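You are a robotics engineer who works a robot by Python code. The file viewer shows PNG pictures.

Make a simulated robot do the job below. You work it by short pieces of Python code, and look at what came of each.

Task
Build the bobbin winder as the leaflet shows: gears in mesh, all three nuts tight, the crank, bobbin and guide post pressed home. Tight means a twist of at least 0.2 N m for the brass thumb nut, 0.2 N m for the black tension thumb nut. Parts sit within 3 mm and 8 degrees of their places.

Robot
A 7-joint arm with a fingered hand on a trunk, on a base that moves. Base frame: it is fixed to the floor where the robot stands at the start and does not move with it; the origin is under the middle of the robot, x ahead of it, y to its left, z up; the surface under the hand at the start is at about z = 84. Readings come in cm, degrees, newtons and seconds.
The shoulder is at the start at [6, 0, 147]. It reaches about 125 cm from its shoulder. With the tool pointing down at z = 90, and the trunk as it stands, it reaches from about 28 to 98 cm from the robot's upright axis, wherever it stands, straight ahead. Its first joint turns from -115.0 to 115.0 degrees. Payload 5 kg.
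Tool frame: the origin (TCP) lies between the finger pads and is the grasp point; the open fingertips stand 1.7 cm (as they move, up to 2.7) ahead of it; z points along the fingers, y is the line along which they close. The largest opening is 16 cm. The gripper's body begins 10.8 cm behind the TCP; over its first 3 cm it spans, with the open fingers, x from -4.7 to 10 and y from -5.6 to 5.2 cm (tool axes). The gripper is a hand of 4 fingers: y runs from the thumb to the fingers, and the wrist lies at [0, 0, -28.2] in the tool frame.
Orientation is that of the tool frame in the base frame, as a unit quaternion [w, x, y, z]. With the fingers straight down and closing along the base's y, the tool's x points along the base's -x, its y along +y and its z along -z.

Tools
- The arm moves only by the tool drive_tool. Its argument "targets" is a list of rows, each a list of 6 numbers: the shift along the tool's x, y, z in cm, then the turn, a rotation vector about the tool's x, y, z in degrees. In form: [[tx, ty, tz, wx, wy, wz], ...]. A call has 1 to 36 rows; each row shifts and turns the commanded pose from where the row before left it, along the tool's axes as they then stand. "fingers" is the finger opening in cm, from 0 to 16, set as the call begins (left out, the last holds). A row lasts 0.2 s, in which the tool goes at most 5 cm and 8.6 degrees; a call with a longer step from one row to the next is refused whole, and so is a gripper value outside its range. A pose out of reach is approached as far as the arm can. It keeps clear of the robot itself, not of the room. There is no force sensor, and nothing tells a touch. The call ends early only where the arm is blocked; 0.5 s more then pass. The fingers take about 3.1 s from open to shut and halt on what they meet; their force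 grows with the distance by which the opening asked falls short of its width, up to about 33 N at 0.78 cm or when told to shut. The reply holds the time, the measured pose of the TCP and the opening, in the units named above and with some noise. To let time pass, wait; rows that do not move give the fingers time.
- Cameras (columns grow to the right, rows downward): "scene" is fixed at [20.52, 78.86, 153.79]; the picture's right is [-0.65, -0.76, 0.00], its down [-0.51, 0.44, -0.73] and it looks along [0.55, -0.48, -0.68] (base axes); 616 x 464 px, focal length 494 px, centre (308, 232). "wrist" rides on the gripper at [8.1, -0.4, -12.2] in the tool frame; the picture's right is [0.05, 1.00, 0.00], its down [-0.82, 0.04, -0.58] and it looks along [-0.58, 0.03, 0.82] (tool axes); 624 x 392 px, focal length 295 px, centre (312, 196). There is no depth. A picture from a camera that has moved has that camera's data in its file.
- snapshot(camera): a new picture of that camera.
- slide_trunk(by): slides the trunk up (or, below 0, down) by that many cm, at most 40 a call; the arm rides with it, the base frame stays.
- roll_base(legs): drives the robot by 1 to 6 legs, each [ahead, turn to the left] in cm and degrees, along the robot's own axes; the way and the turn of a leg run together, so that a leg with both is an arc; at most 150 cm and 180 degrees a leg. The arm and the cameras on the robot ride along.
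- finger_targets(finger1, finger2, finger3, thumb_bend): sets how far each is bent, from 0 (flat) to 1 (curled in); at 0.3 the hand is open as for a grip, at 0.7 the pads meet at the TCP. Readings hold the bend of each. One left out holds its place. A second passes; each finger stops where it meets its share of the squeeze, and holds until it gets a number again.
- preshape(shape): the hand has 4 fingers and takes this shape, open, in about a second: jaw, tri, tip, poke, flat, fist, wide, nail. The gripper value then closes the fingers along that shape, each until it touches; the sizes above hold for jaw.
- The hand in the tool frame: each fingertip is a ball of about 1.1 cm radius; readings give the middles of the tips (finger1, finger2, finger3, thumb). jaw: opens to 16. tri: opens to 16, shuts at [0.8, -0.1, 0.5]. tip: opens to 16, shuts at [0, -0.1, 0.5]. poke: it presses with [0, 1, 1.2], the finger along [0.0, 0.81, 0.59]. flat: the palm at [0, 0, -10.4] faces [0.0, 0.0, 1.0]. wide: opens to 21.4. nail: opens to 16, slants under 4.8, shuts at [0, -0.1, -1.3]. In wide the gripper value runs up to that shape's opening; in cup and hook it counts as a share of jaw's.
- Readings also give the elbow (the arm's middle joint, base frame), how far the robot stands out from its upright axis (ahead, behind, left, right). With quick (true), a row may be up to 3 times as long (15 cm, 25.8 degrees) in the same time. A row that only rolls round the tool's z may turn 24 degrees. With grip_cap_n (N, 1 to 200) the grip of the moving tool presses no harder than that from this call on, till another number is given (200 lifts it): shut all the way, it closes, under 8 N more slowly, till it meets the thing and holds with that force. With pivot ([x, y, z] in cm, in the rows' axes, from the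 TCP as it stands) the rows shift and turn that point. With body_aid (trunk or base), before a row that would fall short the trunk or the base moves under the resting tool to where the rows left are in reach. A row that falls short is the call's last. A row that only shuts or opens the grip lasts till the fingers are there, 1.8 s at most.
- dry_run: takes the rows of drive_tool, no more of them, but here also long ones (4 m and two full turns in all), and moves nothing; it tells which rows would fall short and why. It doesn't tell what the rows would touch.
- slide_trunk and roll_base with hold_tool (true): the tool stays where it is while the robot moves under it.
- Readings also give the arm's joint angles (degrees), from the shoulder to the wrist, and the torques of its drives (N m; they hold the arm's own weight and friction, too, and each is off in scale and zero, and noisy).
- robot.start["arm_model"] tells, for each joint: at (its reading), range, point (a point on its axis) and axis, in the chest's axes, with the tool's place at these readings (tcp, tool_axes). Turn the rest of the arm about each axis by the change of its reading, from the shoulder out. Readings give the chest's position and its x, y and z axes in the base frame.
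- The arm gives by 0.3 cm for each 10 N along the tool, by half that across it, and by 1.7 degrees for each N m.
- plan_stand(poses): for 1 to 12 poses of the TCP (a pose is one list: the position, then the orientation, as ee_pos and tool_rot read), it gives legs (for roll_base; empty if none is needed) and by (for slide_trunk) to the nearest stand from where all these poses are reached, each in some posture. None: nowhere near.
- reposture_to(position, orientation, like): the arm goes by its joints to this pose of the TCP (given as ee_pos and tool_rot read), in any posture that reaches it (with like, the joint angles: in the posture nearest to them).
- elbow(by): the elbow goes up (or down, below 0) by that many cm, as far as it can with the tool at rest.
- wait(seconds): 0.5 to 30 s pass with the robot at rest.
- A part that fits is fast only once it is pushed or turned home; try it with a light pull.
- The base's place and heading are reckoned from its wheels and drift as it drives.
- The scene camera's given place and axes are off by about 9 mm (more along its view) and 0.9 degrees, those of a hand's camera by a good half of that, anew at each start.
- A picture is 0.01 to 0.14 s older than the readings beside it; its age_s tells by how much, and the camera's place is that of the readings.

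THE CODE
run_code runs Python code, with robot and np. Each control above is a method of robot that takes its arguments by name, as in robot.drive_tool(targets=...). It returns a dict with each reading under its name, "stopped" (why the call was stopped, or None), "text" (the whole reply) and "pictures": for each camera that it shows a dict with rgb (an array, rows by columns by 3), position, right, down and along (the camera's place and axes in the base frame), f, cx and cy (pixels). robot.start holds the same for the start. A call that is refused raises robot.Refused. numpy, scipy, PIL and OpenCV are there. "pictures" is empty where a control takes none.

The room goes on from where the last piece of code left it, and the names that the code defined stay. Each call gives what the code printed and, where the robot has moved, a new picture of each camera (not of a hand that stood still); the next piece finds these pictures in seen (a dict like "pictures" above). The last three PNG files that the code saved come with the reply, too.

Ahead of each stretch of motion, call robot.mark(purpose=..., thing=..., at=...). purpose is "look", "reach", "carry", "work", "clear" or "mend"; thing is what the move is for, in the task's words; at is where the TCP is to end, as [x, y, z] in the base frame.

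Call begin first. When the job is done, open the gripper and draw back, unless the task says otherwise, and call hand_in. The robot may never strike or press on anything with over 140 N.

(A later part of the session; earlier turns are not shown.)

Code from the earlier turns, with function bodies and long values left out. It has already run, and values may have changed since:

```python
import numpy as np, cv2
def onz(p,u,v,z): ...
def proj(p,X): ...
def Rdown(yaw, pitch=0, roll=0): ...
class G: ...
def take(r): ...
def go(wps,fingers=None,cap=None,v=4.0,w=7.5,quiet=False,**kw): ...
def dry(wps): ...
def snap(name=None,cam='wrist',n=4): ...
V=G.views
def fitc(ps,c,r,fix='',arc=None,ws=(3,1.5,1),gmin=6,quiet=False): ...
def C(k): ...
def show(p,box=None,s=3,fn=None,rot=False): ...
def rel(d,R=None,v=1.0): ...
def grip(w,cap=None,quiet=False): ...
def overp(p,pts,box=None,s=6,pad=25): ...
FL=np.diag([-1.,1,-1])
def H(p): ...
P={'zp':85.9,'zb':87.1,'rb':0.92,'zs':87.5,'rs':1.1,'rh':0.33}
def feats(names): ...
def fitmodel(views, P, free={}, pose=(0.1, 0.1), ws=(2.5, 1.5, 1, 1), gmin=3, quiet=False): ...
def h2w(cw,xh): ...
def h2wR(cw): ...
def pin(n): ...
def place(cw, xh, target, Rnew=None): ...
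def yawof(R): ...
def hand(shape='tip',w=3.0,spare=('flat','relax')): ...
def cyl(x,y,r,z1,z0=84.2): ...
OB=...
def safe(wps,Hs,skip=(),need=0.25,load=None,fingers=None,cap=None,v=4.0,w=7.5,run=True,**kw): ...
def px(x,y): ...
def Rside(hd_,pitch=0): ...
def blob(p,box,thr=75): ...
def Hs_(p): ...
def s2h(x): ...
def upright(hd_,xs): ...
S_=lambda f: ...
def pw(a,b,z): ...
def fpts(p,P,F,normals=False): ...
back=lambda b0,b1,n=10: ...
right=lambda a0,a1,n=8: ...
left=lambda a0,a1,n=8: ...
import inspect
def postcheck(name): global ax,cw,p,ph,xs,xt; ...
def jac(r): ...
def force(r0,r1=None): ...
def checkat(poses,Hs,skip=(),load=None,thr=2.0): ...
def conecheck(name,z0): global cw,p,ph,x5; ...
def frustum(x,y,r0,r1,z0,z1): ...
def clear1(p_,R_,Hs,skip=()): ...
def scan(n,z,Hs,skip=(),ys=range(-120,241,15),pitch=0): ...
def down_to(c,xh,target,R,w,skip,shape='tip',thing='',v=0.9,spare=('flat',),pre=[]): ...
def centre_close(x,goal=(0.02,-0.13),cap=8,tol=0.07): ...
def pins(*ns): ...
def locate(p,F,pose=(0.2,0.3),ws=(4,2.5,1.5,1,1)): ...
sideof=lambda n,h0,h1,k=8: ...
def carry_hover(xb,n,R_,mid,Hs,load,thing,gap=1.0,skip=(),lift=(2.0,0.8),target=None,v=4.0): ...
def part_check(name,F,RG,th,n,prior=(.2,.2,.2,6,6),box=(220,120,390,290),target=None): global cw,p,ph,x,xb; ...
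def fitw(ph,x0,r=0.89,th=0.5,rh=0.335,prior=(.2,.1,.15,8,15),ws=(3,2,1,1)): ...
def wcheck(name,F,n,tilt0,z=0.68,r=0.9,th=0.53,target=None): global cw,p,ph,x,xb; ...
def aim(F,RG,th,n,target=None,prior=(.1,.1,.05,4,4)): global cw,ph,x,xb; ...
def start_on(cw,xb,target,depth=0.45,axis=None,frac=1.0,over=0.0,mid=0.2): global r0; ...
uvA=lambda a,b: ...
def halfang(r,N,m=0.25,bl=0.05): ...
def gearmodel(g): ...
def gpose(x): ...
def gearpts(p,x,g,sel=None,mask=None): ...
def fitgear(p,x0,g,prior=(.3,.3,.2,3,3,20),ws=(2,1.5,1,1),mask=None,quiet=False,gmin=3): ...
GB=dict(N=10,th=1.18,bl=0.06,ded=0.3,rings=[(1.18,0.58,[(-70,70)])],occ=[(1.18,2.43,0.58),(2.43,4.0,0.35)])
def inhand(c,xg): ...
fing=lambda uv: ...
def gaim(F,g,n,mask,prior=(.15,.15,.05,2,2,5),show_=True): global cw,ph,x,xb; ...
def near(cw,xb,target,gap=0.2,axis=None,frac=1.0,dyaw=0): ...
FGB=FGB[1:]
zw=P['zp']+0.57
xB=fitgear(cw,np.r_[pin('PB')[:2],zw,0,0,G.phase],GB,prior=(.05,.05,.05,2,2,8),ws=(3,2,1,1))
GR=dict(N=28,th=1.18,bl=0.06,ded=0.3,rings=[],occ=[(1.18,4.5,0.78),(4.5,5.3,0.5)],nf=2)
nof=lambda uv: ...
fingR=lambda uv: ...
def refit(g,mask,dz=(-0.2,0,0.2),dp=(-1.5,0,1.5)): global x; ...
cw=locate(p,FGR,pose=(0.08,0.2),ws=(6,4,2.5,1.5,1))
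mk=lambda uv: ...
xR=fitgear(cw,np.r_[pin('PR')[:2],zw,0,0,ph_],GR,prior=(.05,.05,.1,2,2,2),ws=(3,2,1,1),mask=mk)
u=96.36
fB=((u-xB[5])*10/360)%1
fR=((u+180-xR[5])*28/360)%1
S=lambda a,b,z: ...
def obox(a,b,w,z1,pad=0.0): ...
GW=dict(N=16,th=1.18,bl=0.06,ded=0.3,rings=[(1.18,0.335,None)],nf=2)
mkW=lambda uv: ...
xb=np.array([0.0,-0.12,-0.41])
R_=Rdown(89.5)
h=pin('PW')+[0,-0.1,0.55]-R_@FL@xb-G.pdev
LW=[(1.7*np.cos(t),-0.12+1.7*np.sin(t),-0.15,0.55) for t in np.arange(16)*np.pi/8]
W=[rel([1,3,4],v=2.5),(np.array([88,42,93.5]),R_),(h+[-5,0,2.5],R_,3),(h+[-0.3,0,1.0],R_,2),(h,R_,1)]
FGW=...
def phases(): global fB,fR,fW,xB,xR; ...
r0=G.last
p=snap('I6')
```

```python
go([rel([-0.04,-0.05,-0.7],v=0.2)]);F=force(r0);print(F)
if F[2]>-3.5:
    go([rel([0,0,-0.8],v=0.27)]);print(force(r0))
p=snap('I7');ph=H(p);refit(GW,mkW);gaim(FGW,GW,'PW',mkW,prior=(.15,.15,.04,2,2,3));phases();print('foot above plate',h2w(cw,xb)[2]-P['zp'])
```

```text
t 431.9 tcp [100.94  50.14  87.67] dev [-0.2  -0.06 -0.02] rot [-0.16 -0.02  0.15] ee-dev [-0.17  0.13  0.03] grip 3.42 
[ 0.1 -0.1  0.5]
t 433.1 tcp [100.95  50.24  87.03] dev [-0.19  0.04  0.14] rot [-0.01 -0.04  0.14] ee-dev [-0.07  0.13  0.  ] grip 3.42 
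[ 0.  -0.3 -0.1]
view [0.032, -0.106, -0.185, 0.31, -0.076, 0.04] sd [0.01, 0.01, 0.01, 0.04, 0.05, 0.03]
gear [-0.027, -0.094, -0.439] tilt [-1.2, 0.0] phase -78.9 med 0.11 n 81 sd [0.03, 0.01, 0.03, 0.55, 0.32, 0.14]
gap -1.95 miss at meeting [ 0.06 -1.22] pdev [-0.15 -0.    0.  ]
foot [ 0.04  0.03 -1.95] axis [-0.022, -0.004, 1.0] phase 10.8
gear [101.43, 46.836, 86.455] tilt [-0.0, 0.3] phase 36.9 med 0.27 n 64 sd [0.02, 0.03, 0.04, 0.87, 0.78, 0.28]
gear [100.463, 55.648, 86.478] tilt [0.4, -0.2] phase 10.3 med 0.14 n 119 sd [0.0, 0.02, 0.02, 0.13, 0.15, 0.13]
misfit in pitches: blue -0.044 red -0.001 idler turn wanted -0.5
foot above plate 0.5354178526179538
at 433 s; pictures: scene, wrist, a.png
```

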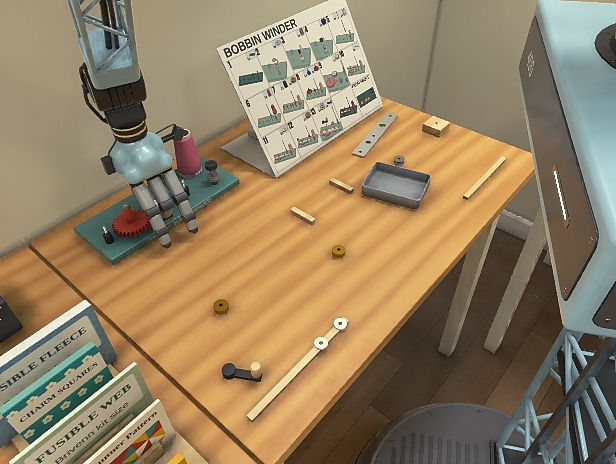

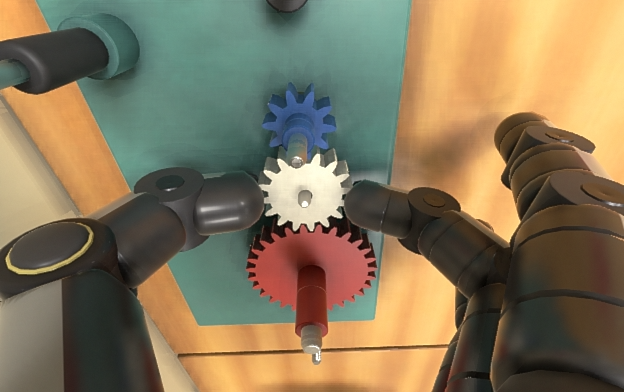

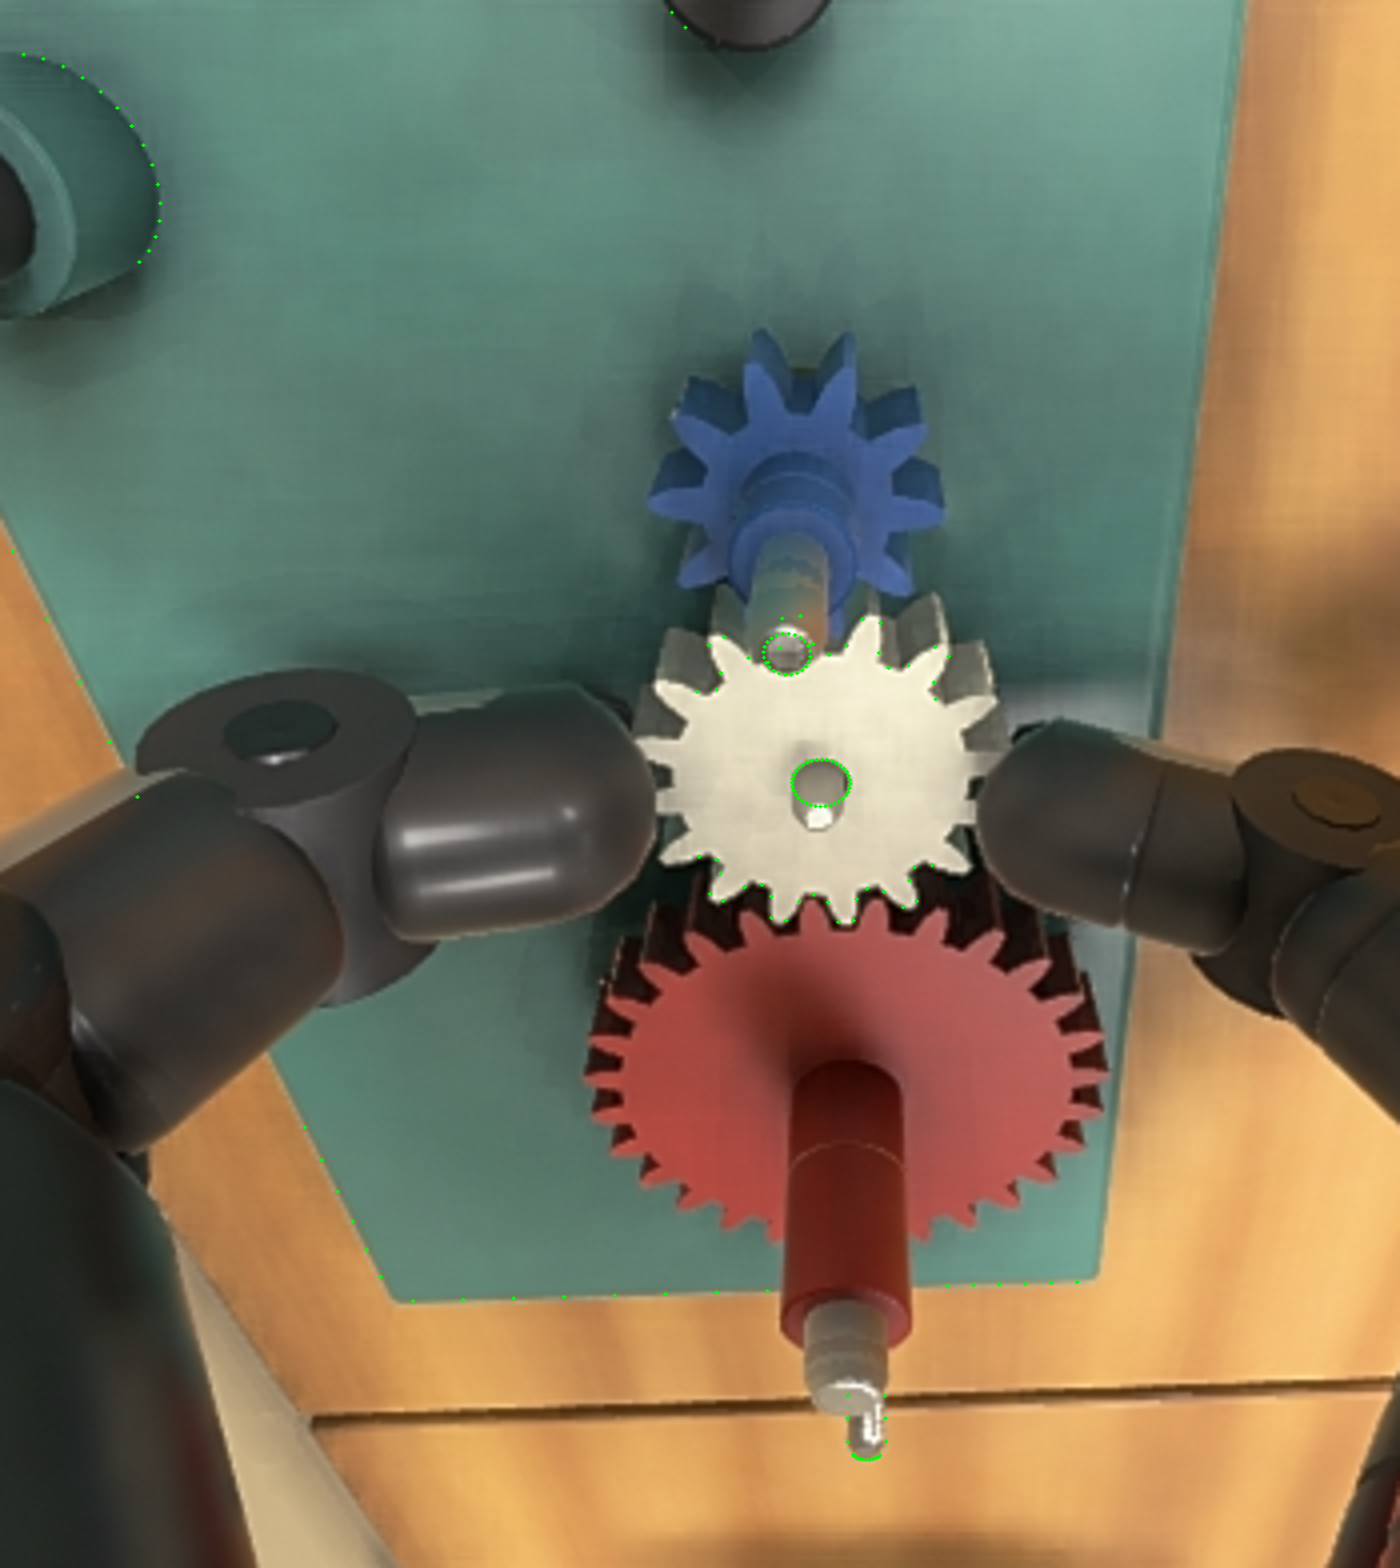

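```python
OB['whiteG']=cyl(*pin('PW')[:2],2.25,87.7)
bc=(np.array([88.52,1.81])+np.array([94.51,-16.0]))/2;mid=(pin('SR')+pin('SL'))[:2]/2
print('pick',[('%.1f %s'%clear1(np.r_[bc,z],Rdown(108.6),hand('nail',3.6),('table',))) for z in(84.2,86,89)])
print('place',[('%.1f %s'%clear1(np.r_[mid,z],Rdown(-83.6),hand('nail',3.6),())) for z in(87.9,90,93)])
R_=Rdown(108.6)
W=[rel([-0.1,0,4.5],v=1.5),rel([-6,-1,6],v=3),(np.array([84,30,95.]),Rdown(97)),(np.array([86,0,93.]),R_),(np.r_[bc,88.5]+[-1.5,0,2],R_),(np.r_[bc,88.5],R_,1.5)]
safe(W,hand('nail',4.8),skip=('PW','whiteG'),run=False,need=-5)
W2=[(np.r_[bc,95]+[-3,0,0],R_),(np.array([80,10,97.]),Rdown(45)),(np.array([78,30,97.]),Rdown(-20)),(np.array([85,48,96.]),Rdown(-83.6)),(np.r_[mid,93],Rdown(-83.6)),(np.r_[mid,87.9],Rdown(-83.6))]
dry(W+W2);print(G.last['joint angles'])
```

```text
pick ['0.6 leaflet/pinch', '1.5 leaflet/pinch', '3.0 leaflet/pinch']
place ['0.6 plate/spare', '1.0 wall/spare', '1.0 wall/spare']
clear: plate/pinch -0.5@0, blueS/pinch 1.2@5, table/pinch 1.2@0, redG/pinch 1.2@0, bwW/pinch 1.3@0, table/spare 1.4@0, blueG/pinch 2.0@1 of 24
every row is in reach
fingertips at the last pose, as now bent (base frame): [[109.7, 55.7, 87.4], [103.5, 52.0, 89.0], [110.5, 49.8, 87.5], [97.7, 51.3, 89.4]]
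[2.3, 79.9, -25.9, 76.1, -131.9, -35.2, -13.9]
at 433 s; pictures: scene, wrist
```

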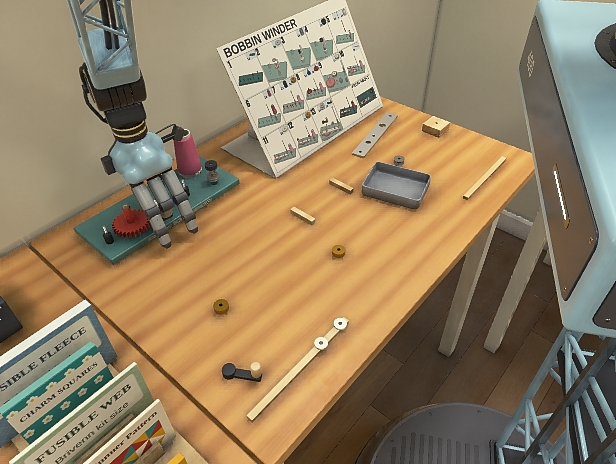

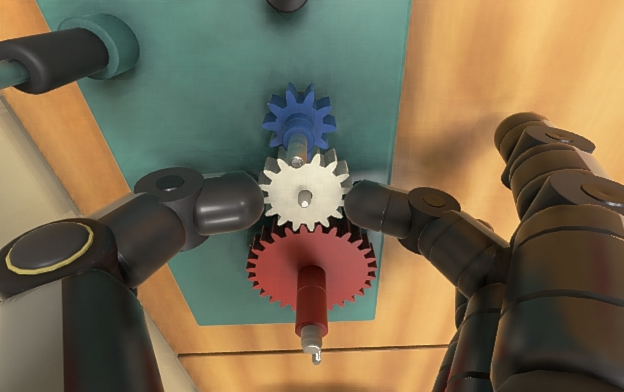

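```python
robot.mark(purpose='clear',thing='white idler gear',at=W[0][0].round(1).tolist())
grip(4.7)
robot.mark(purpose='reach',thing='bridge bar',at=W[-1][0].round(1).tolist())
safe(W,hand('nail',4.7),skip=('PW','whiteG'))
p=snap('D1');show(p,None,2,'a.png');print(G.last['joint angles']);show(snap('S10','scene'),(85,165,205,265),9,'b.png')
```

```text
t 434.7 tcp [100.94  50.23  87.01] dev [-0.21  0.03  0.12] rot [-0.01 -0.06  0.13] ee-dev [-0.08  0.13  0.  ] grip 4.89 
tips [0.0, 3.44, -1.14] [-0.03, -3.58, -1.3]
clear: plate/pinch 1.2@0, redG/pinch 1.3@0, table/spare 1.4@0, bwW/pinch 1.8@0 of 24
t 439.8 tcp [91.4  -7.22 88.8 ] dev [-0.12 -0.13  0.3 ] rot [ 0.05  0.5  -0.05] ee-dev [-0.08  0.12  0.26] grip 4.89 
[51.9, 74.6, -19.7, 83.3, -139.5, -29.7, -77.2]
at 440 s; pictures: scene, wrist, a.png, b.png
```

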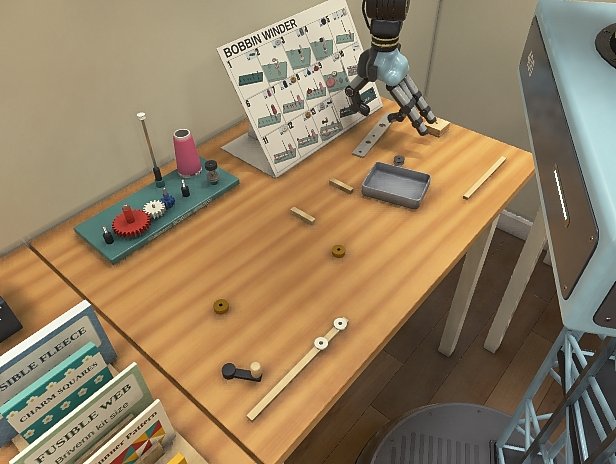

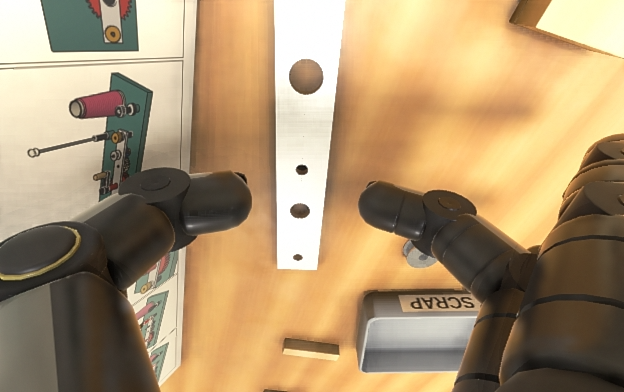

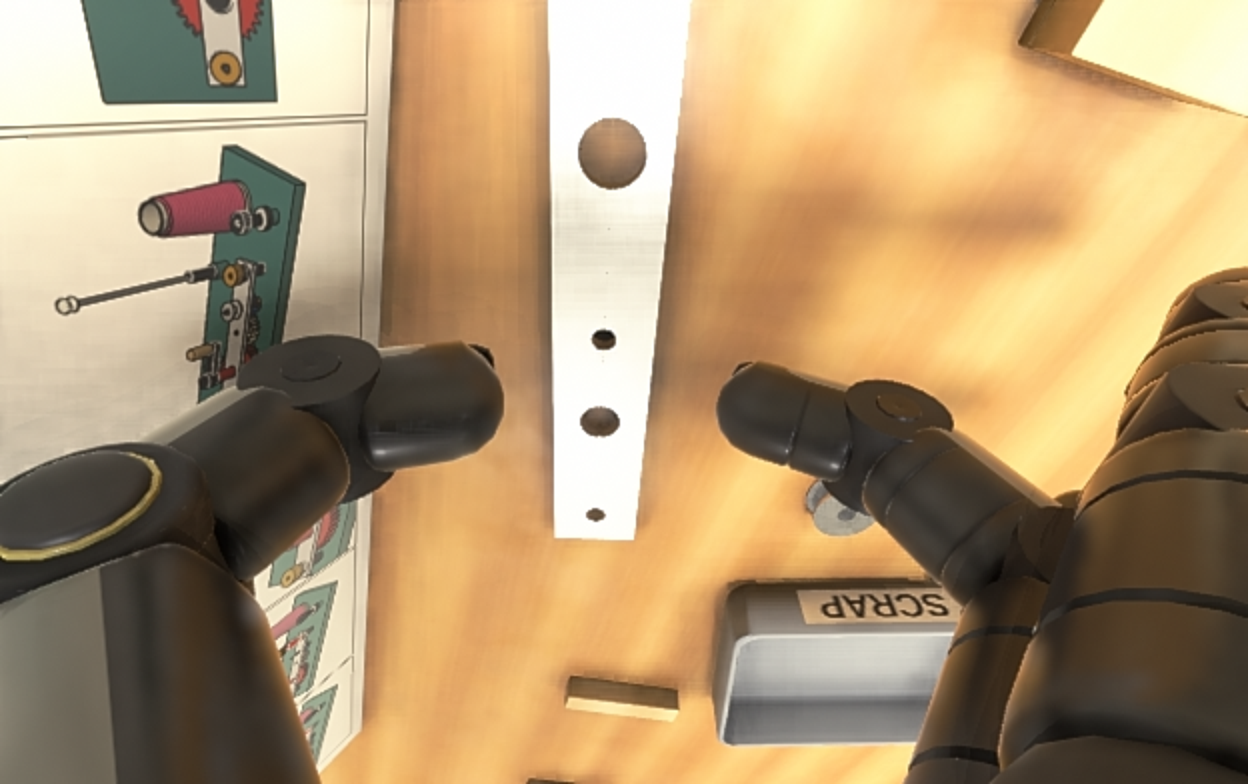

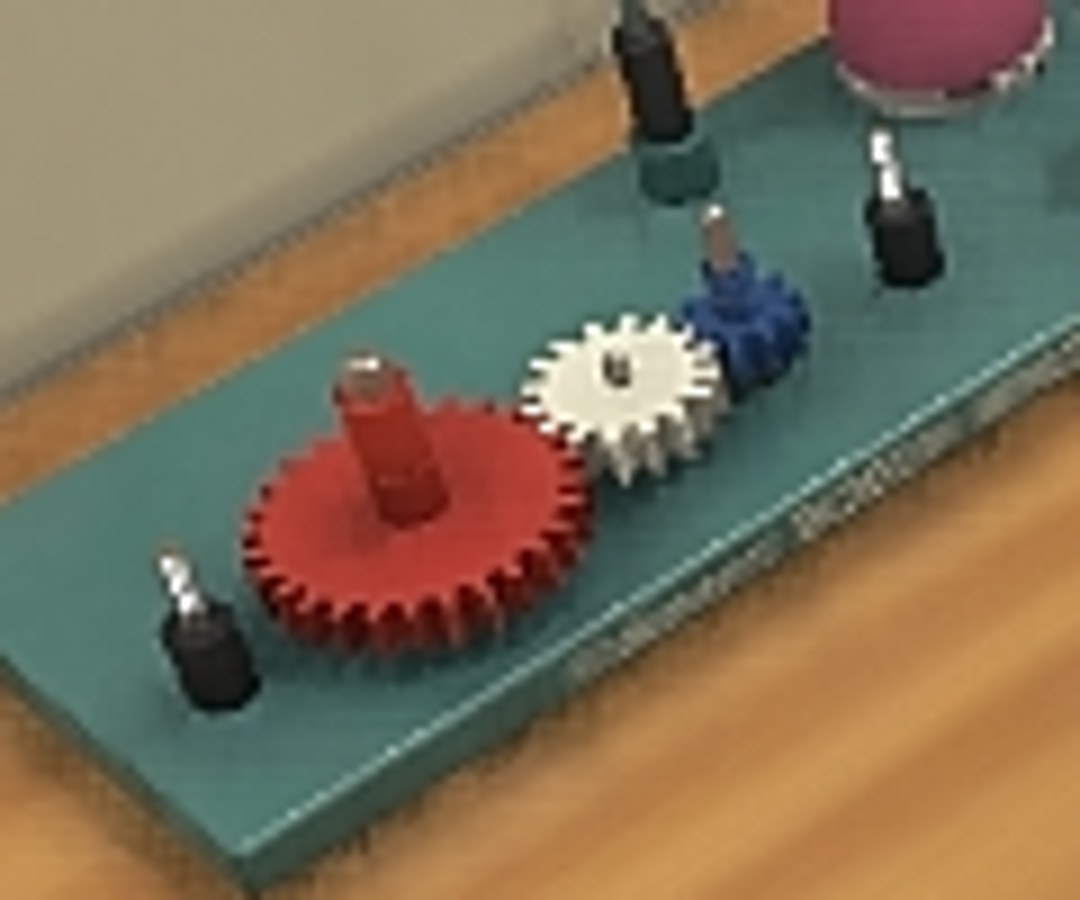

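```python
c=C(p);dS=(pin('SR')-pin('SL'))[:2];LB_=np.linalg.norm(dS);dS/=LB_
sh={n:float((pin(n)[:2]-mid)@dS) for n in('SR','PB','PW','PR','SL')};print(sh,np.degrees(np.arctan2(dS[1],dS[0])))
hs={}
for n,(u_,v_),r in[('PR',(306,76.5),0.85),('PW',(301.7,170),0.34),('PB',(300,210.5),0.62),('SR',(297.7,257.3),0.34)]:
    hs[n]=fitc(c,onz(c,u_,v_,84.65),r,fix='z',ws=(2,1,1))
print([np.linalg.norm(hs[n][:2]-hs['PR'][:2]).round(3) for n in('PW','PB','SR')],[round(sh[n]-sh['PR'],3) for n in('PW','PB','SR')])
for a,b in[((274.5,30),(343,30)),((277.5,268),(317.5,269))]:print('width',np.linalg.norm(onz(c,*a,84.65)-onz(c,*b,84.65)))
print('end',np.linalg.norm(onz(c,297.5,269.5,84.65)[:2]-hs['SR'][:2]))
show(p,(270,150,335,280),10,'a.png')
```

```text
{'SR': 9.42395354830071, 'PB': 4.76554554365034, 'PW': 1.4560521945101579, 'PR': -4.108730949509966, 'SL': -9.423953548300704} -83.62479059238949
c [92.95, -10.975, 84.65] r 0.885 med 0.12 n 72
c [91.167, -5.705, 84.65] r 0.376 med 0.10 n 72
c [90.113, -2.572, 84.65] r 0.676 med 0.13 n 72
c [88.622, 1.858, 84.65] r 0.363 med 0.13 n 72
[np.float64(5.563), np.float64(8.868), np.float64(13.543)] [5.565, 8.874, 13.533]
width 3.2515906776235255
width 3.242593094442385
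end 1.415345822370753
at 440 s; pictures: a.png
```

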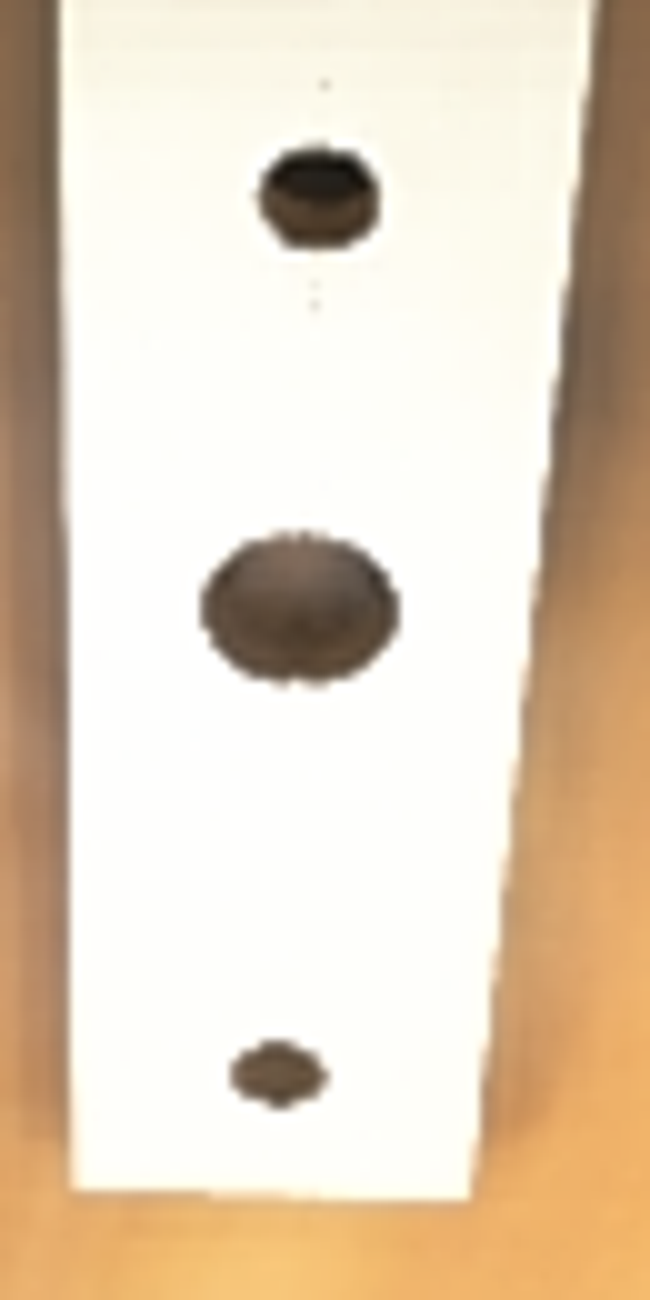

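```python
src=inspect.getsource(fitgear).replace("g=dict(g,M=gearmodel(g))","g=dict(g,M=g['M'] if 'M' in g else gearmodel(g))");exec(src)
RH={'PR':0.885,'PW':0.376,'PB':0.676,'SR':0.365}
def barmodel(holes=RH,edges_=((-9,-2.5),(2.5,10.5)),end=True):
    X=[];T=[]
    for n,r in holes.items():
        th=np.arange(16)*np.pi/8;X+=list(np.c_[sh[n]+r*np.cos(th),r*np.sin(th),0*th]);T+=list(np.c_[-np.sin(th),np.cos(th),0*th])
    for a,b in edges_:
        for s_ in np.arange(a,b,0.7):
            for sg in(1,-1):X.append([s_,sg*1.61,0]);T.append([1,0,0])
    if end:
        for y in np.linspace(-1.3,1.3,6):X.append([sh['SR']+1.41,y,0]);T.append([0,1,0])
    return dict(M=(np.array(X,float),np.array(T,float)),rings=[])
BAR=barmodel()
d_=(hs['SR']-hs['PR'])[:2];d_/=np.linalg.norm(d_)
xg=fitgear(c,np.r_[hs['PR'][:2]-sh['PR']*d_,84.65,0,0,np.degrees(np.arctan2(d_[1],d_[0]))],BAR,prior=(.2,.2,.1,.3,.3,1))
R_=Rdown(xg[5]);r0=G.last
pn,Rn=place(c,[-0.04,-0.1,0.45],xg[:3],R_)
robot.mark(purpose='reach',thing='bridge bar',at=pn.round(1).tolist())
safe([(pn+[0,0,1.2],Rn,1.3),(pn,Rn,0.4)],hand('nail',3.7),skip=['table'],fingers=3.7);print(force(r0))
p=snap('D2');ph=H(p);x=fitgear(ph,inhand(C(p),xg),BAR,prior=(.3,.3,.2,1,1,1),ws=(4,3,2,1,1));overp(ph,gearpts(ph,x,BAR)[0],s=3.5,pad=70).save('a.png')
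```

```text
gear [91.632, -7.076, 84.637] tilt [0.1, 0.0] phase 108.6 med 0.13 n 108 sd [0.01, 0.01, 0.03, 0.15, 0.27, 0.04]
clear: leaflet/pinch 0.3@7 of 8
t 441.8 tcp [91.45 -7.01 84.26] dev [-0.19 -0.07  0.38] rot [ 0.01  0.42 -0.06] ee-dev [-0.24  0.01  0.29] grip 3.62 
[ 0.3 -0.2  0.1]
gear [-0.051, -0.196, 0.541] tilt [-0.1, 0.0] phase 0.1 med 0.13 n 108 sd [0.01, 0.0, 0.02, 0.54, 0.08, 0.03]
at 442 s; pictures: scene, wrist, a.png
```

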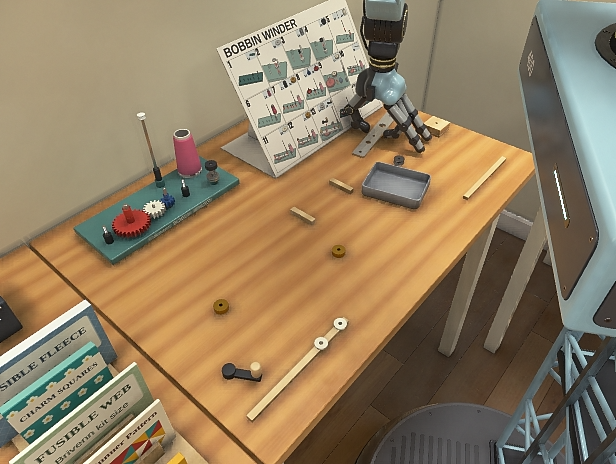

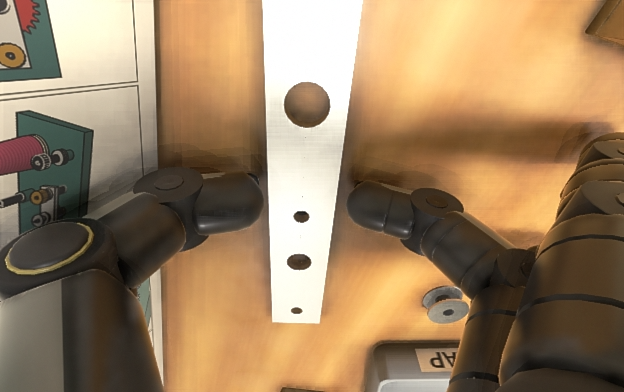

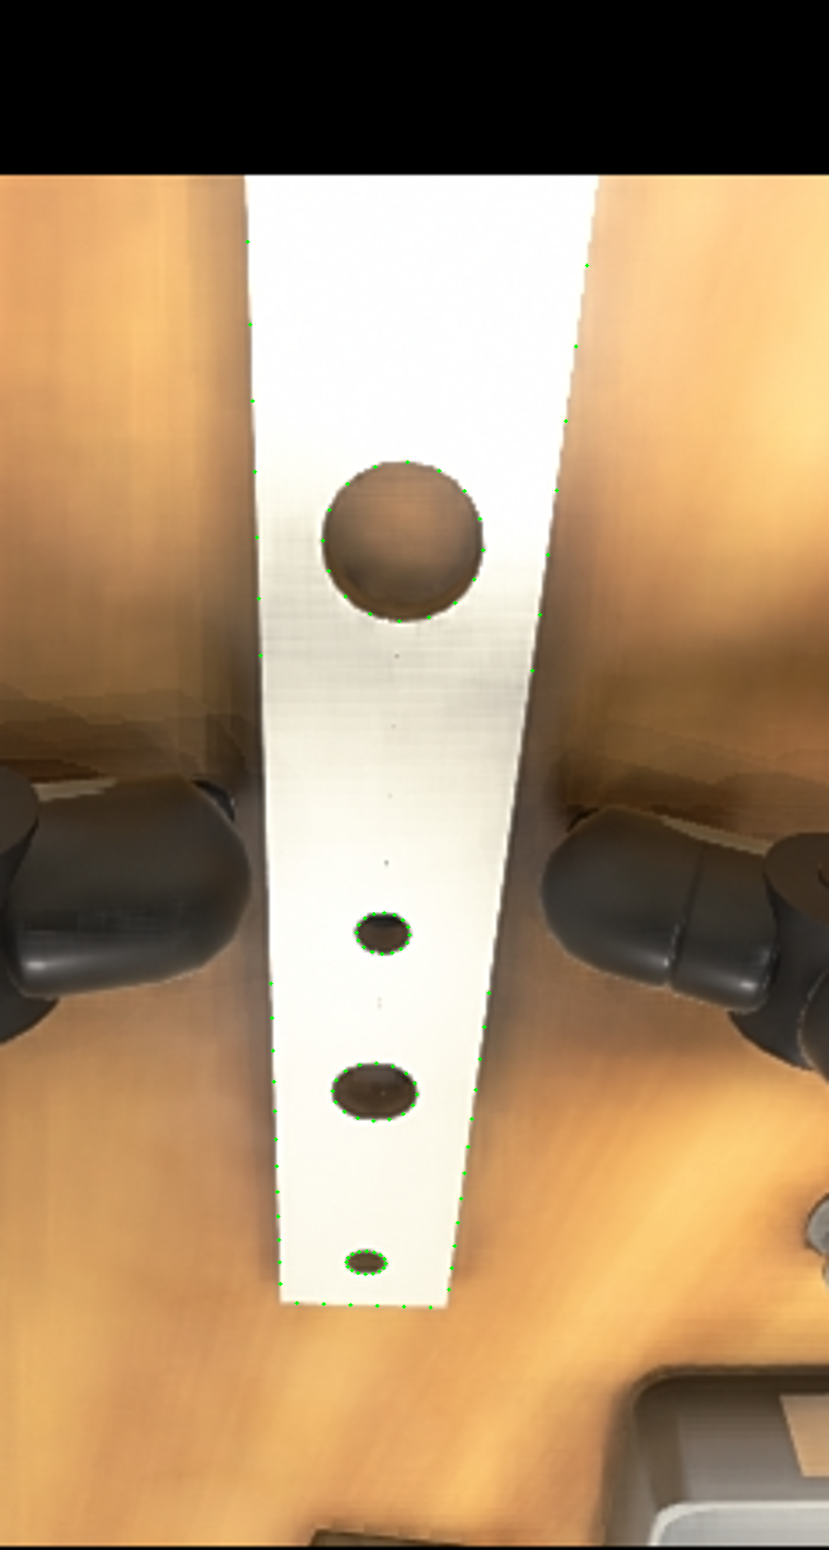

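```python
grip(0,8)
robot.mark(purpose='carry',thing='bridge bar',at=np.r_[mid,92.9].round(1).tolist())
go([rel([0,0,2.2],v=0.6)])
p=snap('D3');ph=H(p);x=fitgear(ph,x,BAR,prior=(.3,.3,.3,4,4,3),ws=(6,4,3,2,1,1));overp(ph,gearpts(ph,x,BAR)[0],s=3.5,pad=70).save('a.png');print(force(V['D2']['read']))
```

```text
t 443.3 tcp [91.35 -7.08 84.23] dev [-0.29 -0.13  0.34] rot [ 0.    0.68 -0.18] ee-dev [-0.3  -0.05  0.33] grip 2.19 
tips [-0.03, 2.05, -1.27] [-0.03, -2.73, -1.31]
t 445.0 tcp [91.44 -6.86 86.24] dev [-0.2   0.08  0.16] rot [0.06 0.42 0.01] ee-dev [-0.19  0.25  0.14] grip 2.12 
gear [-0.053, -0.251, 0.422] tilt [-1.0, -0.0] phase -0.0 med 0.14 n 108 sd [0.01, 0.0, 0.02, 0.62, 0.08, 0.03]
[ 0.3  0.4 -0.1]
at 445 s; pictures: scene, wrist, a.png
```

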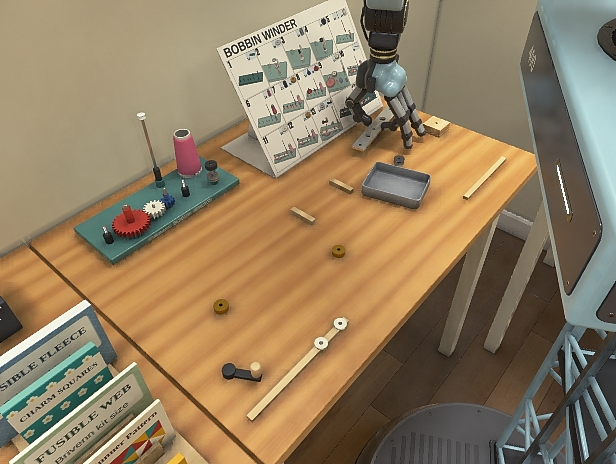

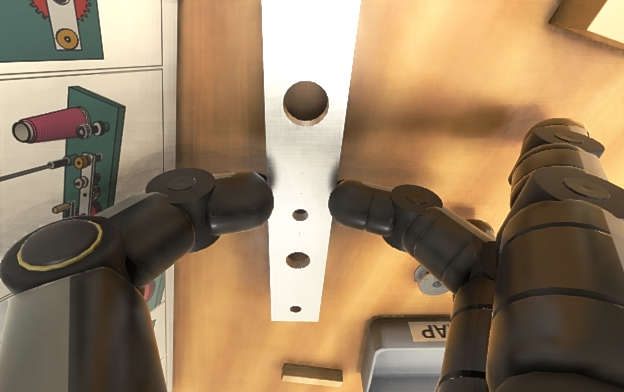

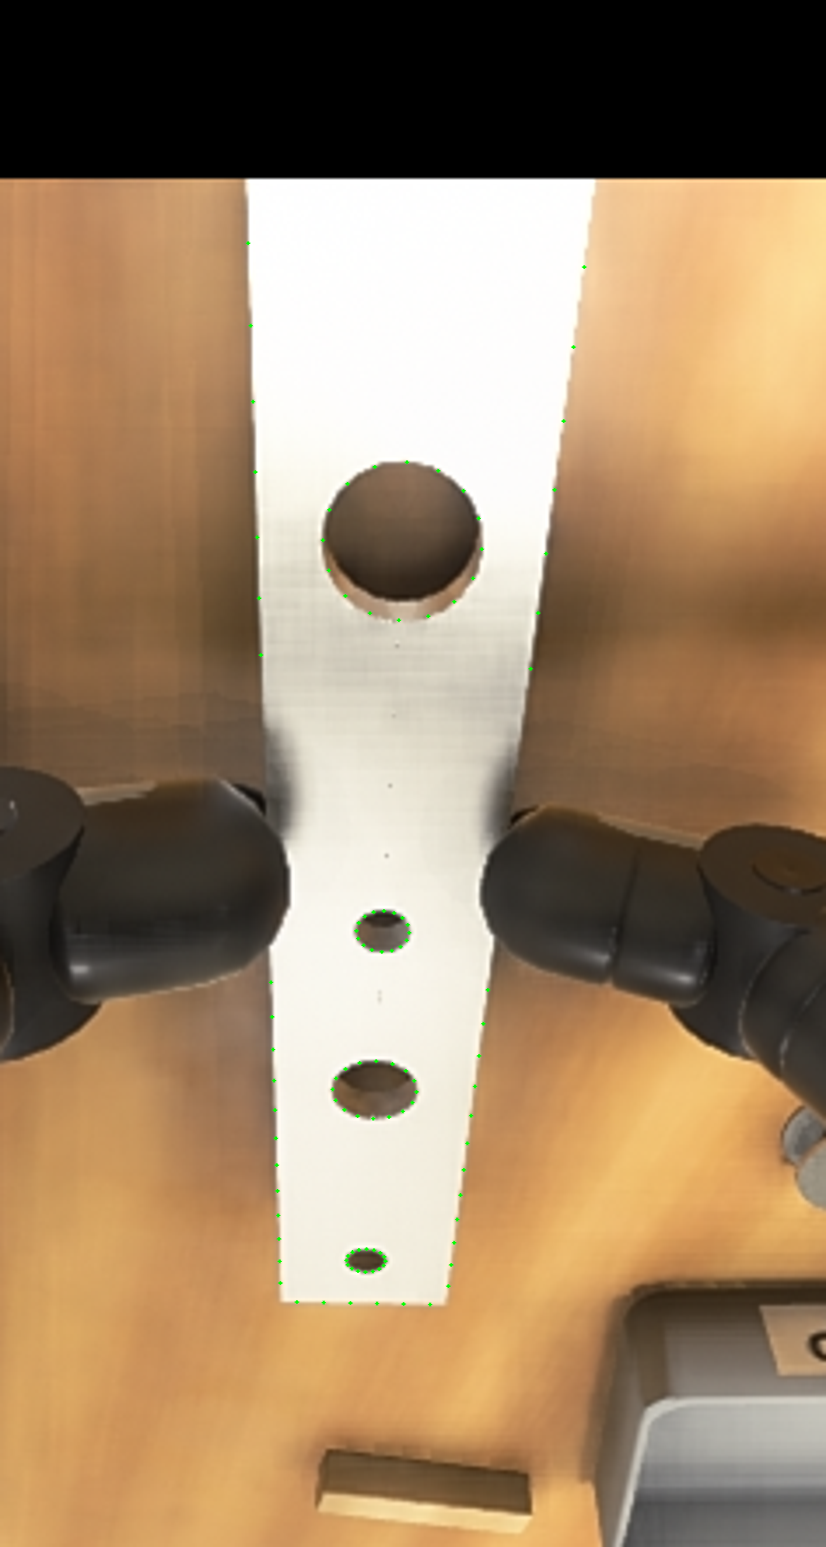

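```python
take(robot.wait(seconds=1.5))
p=snap('D4');ph=H(p);x=fitgear(ph,x,BAR,prior=(.3,.3,.3,4,4,3),ws=(3,2,1,1));print(G.last['grip_width'],G.last['clock'])
hb_=fitc(ph,[x[0]+sh['PR'],x[1],x[2]-0.5],0.885,fix='xyr',arc=[(130,230)],ws=(2,1));print('thickness',x[2]-hb_[2])
```

```text
gear [-0.053, -0.251, 0.422] tilt [-1.1, -0.0] phase -0.0 med 0.14 n 108 sd [0.01, 0.0, 0.02, 0.62, 0.08, 0.03]
2.12 446.5
c [-4.161, -0.251, -0.154] r 0.885 med 0.15 n 21
thickness 0.5767187949292806
at 446 s; pictures: scene, wrist
```

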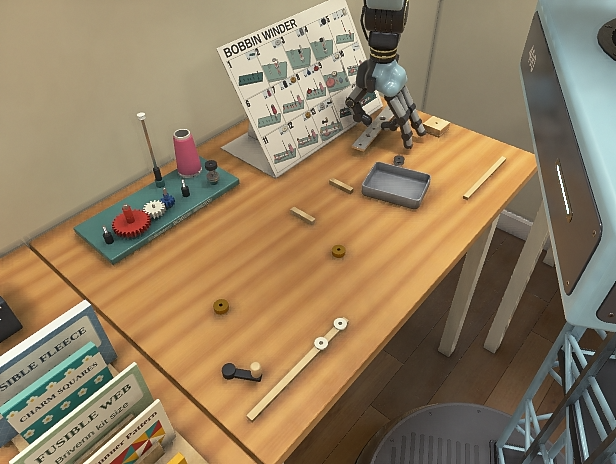

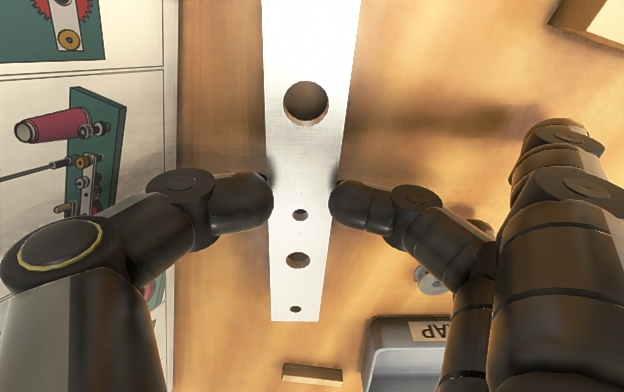

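```python
TB=0.58;xb=x[:3]-[0,0,TB];R_=Rdown(-83.6-x[5]);G.pdev=np.array([-0.18,-0.05,0.1])
h=np.r_[mid,91.9+0.7]-R_@FL@xb-G.pdev
LBar=[(-s_,-0.25+y,-0.15,0.4) for s_ in np.linspace(-10.5,10.5,15) for y in(-1.25,0,1.25)]
W=[rel([-1.5,0,4],v=1.3),(np.array([85,-3,94.]),Rdown(100),2.5),(np.array([79,12,95.]),Rdown(40)),(np.array([78,30,95.]),Rdown(-25)),(np.array([84,46,95.]),Rdown(-78)),(h+[-6,0,1.8],R_,3),(h+[-0.5,0,0.9],R_,2),(h,R_,0.8)]
safe(W,hand('nail',2.2),skip=['table'],load=LBar,v=3.5,w=7)
p=snap('D5');show(p,None,2,'a.png');print(G.last['joint angles'],G.last["joints allow a turn about the tool's z of"]);show(snap('S11','scene'),(65,140,235,275),7,'b.png')
```

```text
clear: redS/load 0.5@42, wall/spare 0.5@42, redS/spare 1.3@36, blueS/load 1.9@42, leaflet/pinch 1.9@0 of 43
t 455.7 tcp [101.33  51.58  92.49] dev [ 0.   -0.03 -0.16] rot [-0.26  0.05 -0.25] ee-dev [-0.06  0.06 -0.25] grip 2.12 
[-6.1, 79.8, -38.9, 78.5, -118.3, -44.3, 153.8] [20.0, -350.0]
at 456 s; pictures: scene, wrist, a.png, b.png
```

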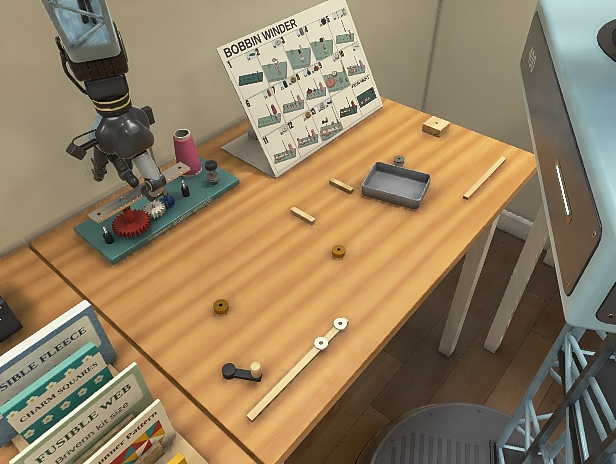

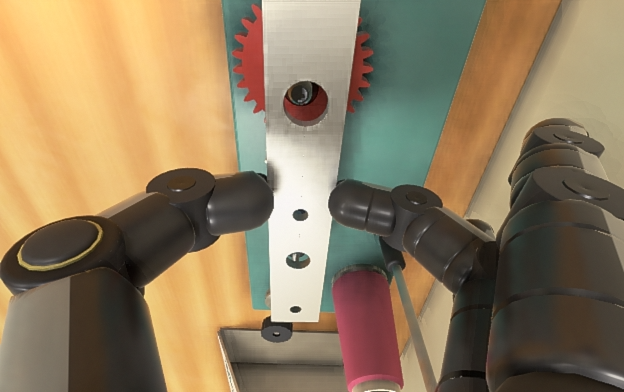

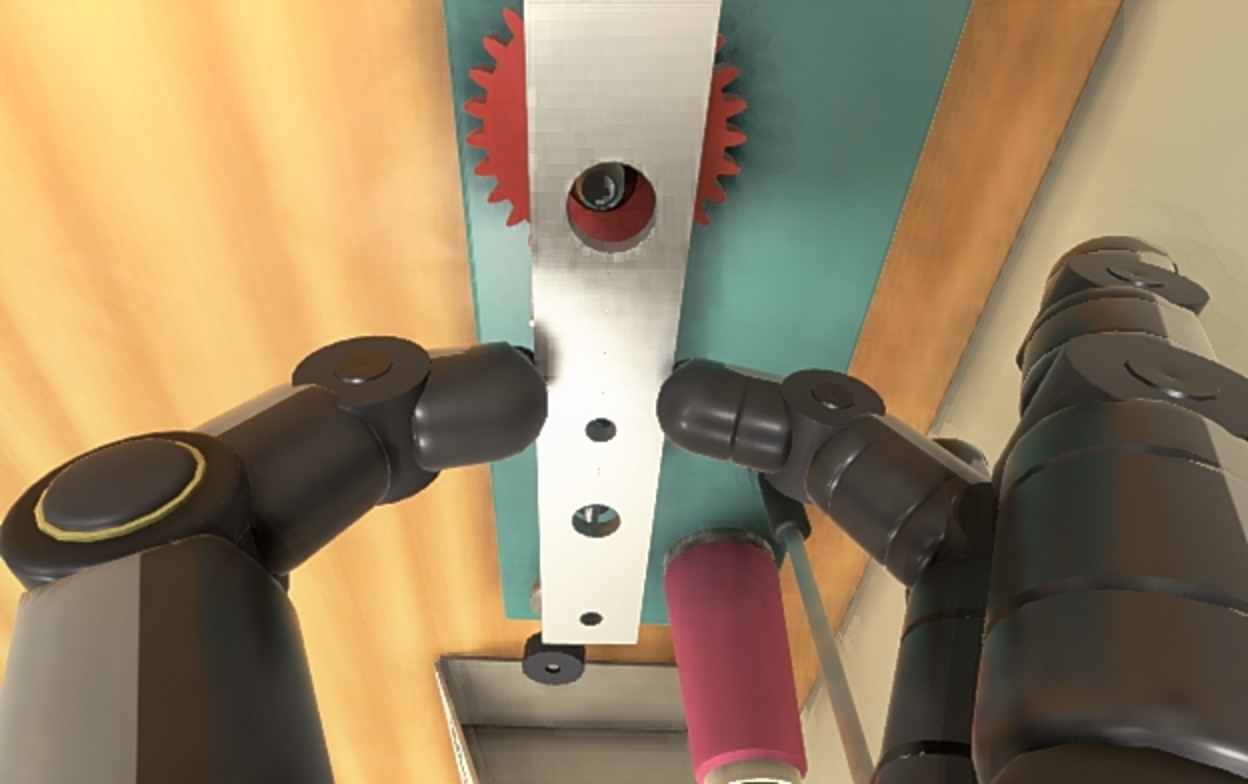

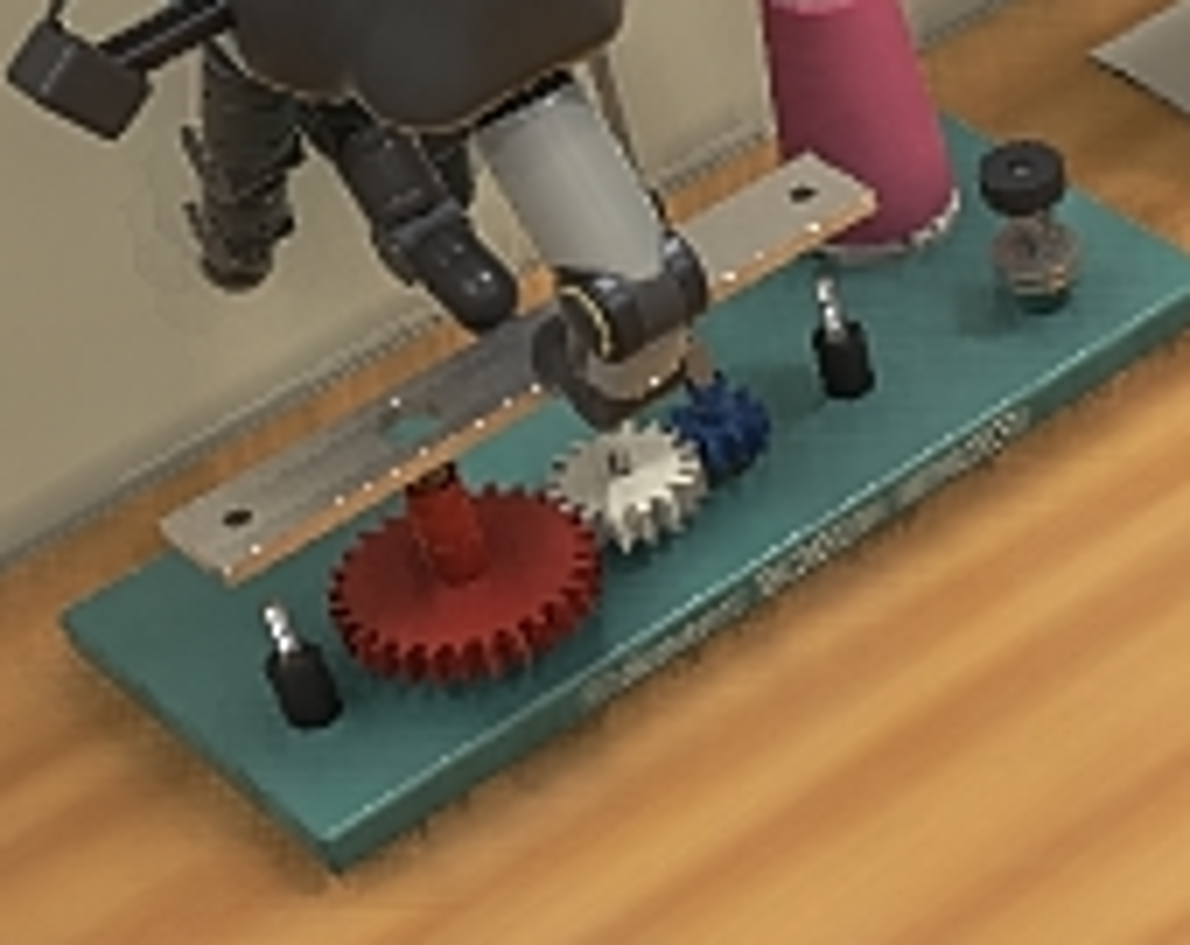

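```python
_fpts0=fpts
def fpts(p,P,F,normals=False):
    Xs=[];Ns=[]
    for f in F:
        if f[0]=='pts':
            Xs.append(f[1])
            if normals:
                t=proj(p,f[1]+f[2]/np.linalg.norm(f[2],axis=1)[:,None]*0.01)-proj(p,f[1]);t/=np.linalg.norm(t,axis=1)[:,None];Ns.append(np.c_[t[:,1],-t[:,0]])
        else:
            o=_fpts0(p,P,[f],normals)
            if normals:Xs.append(o[0]);Ns.append(o[1])
            else:Xs.append(o)
    return (np.concatenate(Xs),np.concatenate(Ns)) if normals else np.concatenate(Xs)
front=lambda b0,b1,n=10:('line',lambda P:pw(P['aF'],b0,P['zp']-.1),lambda P:pw(P['aF'],b1,P['zp']-.1),n)
P['aF']=-4.35
Q,_=fitmodel([(C(V['I5']),FGW+[front(0,8,10)]),(C(V['G4']),FGB+[front(-3,6,10),front(15,20,6)])],P,free={'aF':0.2},pose=(0.2,0.3),ws=(4,2.5,1.5,1,1));P['aF']=Q['aF']
def redteeth(lat=2.3):
    X,T=gearmodel(GR);Rm=gpose(np.r_[0,0,0,0,0,xR[5]]);Xw=np.r_[pin('PR')[:2]+[0.025,0],zw]+X@Rm.T;k=(np.abs((Xw[:,:2]-mid)@[dS[1],-dS[0]])>lat);return('pts',Xw[k],(T@Rm.T)[k])
FBAR=[redteeth(2.7),back(7.5,16,10),front(8,16,10),front(-10,-2,8),right(-3.9,-1.8,4),('ring',('Tx','Ty'),'zn','rnh',None,24)]
def baim(F,hole='PR'):
    global cw,ph,x,xb,dyaw
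    cw=locate(p,F);ph=H(p);x=fitgear(ph,x,BAR,prior=(.2,.2,.2,3,3,2),ws=(4,2,1,1));Rb=gpose(x);xb=x[:3]-TB*Rb[:,2]
    Rw=h2wR(cw)@Rb;dyaw=(-83.625-np.degrees(np.arctan2(Rw[1,0],Rw[0,0]))+180)%360-180
    for n in('SL','PR','PB','SR'):
        q=h2w(cw,xb+sh[n]*Rb[:,0]);print(n,(q[:2]-pin(n)[:2]).round(2),'z %.2f'%q[2],end=' | ')
    print('\ndyaw %.2f'%dyaw,'normal',Rw[:,2].round(3).tolist(),'pdev',h2w(cw,[0,0,0])-G.p)
    overp(cw,np.r_[fpts(cw,P,F),[h2w(cw,q) for q in gearpts(ph,x,BAR)[0]]],box=(190,0,520,392),s=4).save('a.png')
baim(FBAR)
```

```text
{'aF': (np.float64(-4.413), np.float64(0.008))}
view [0.047, -0.073, -0.01, 0.081, 0.131, -0.152] sd [0.02, 0.01, 0.02, 0.04, 0.06, 0.03]
view [-0.216, -0.085, -0.05, 0.016, -0.09, -0.153] sd [0.02, 0.01, 0.02, 0.05, 0.07, 0.03]
view [0.069, -0.051, 0.013, -0.078, -0.059, 0.012] sd [0.03, 0.01, 0.02, 0.05, 0.09, 0.03]
gear [-0.034, -0.247, 0.389] tilt [-1.8, -0.3] phase -0.0 med 0.13 n 108 sd [0.01, 0.0, 0.02, 0.63, 0.09, 0.03]
SL [ 0.29 -0.07] z 92.22 | PR [ 0.28 -0.07] z 92.28 | PB [ 0.24 -0.08] z 92.38 | SR [ 0.22 -0.08] z 92.44 | 
dyaw 0.20 normal [0.031, 0.015, 0.999] pdev [ 0.08 -0.1  -0.14]
at 456 s; pictures: a.png
```

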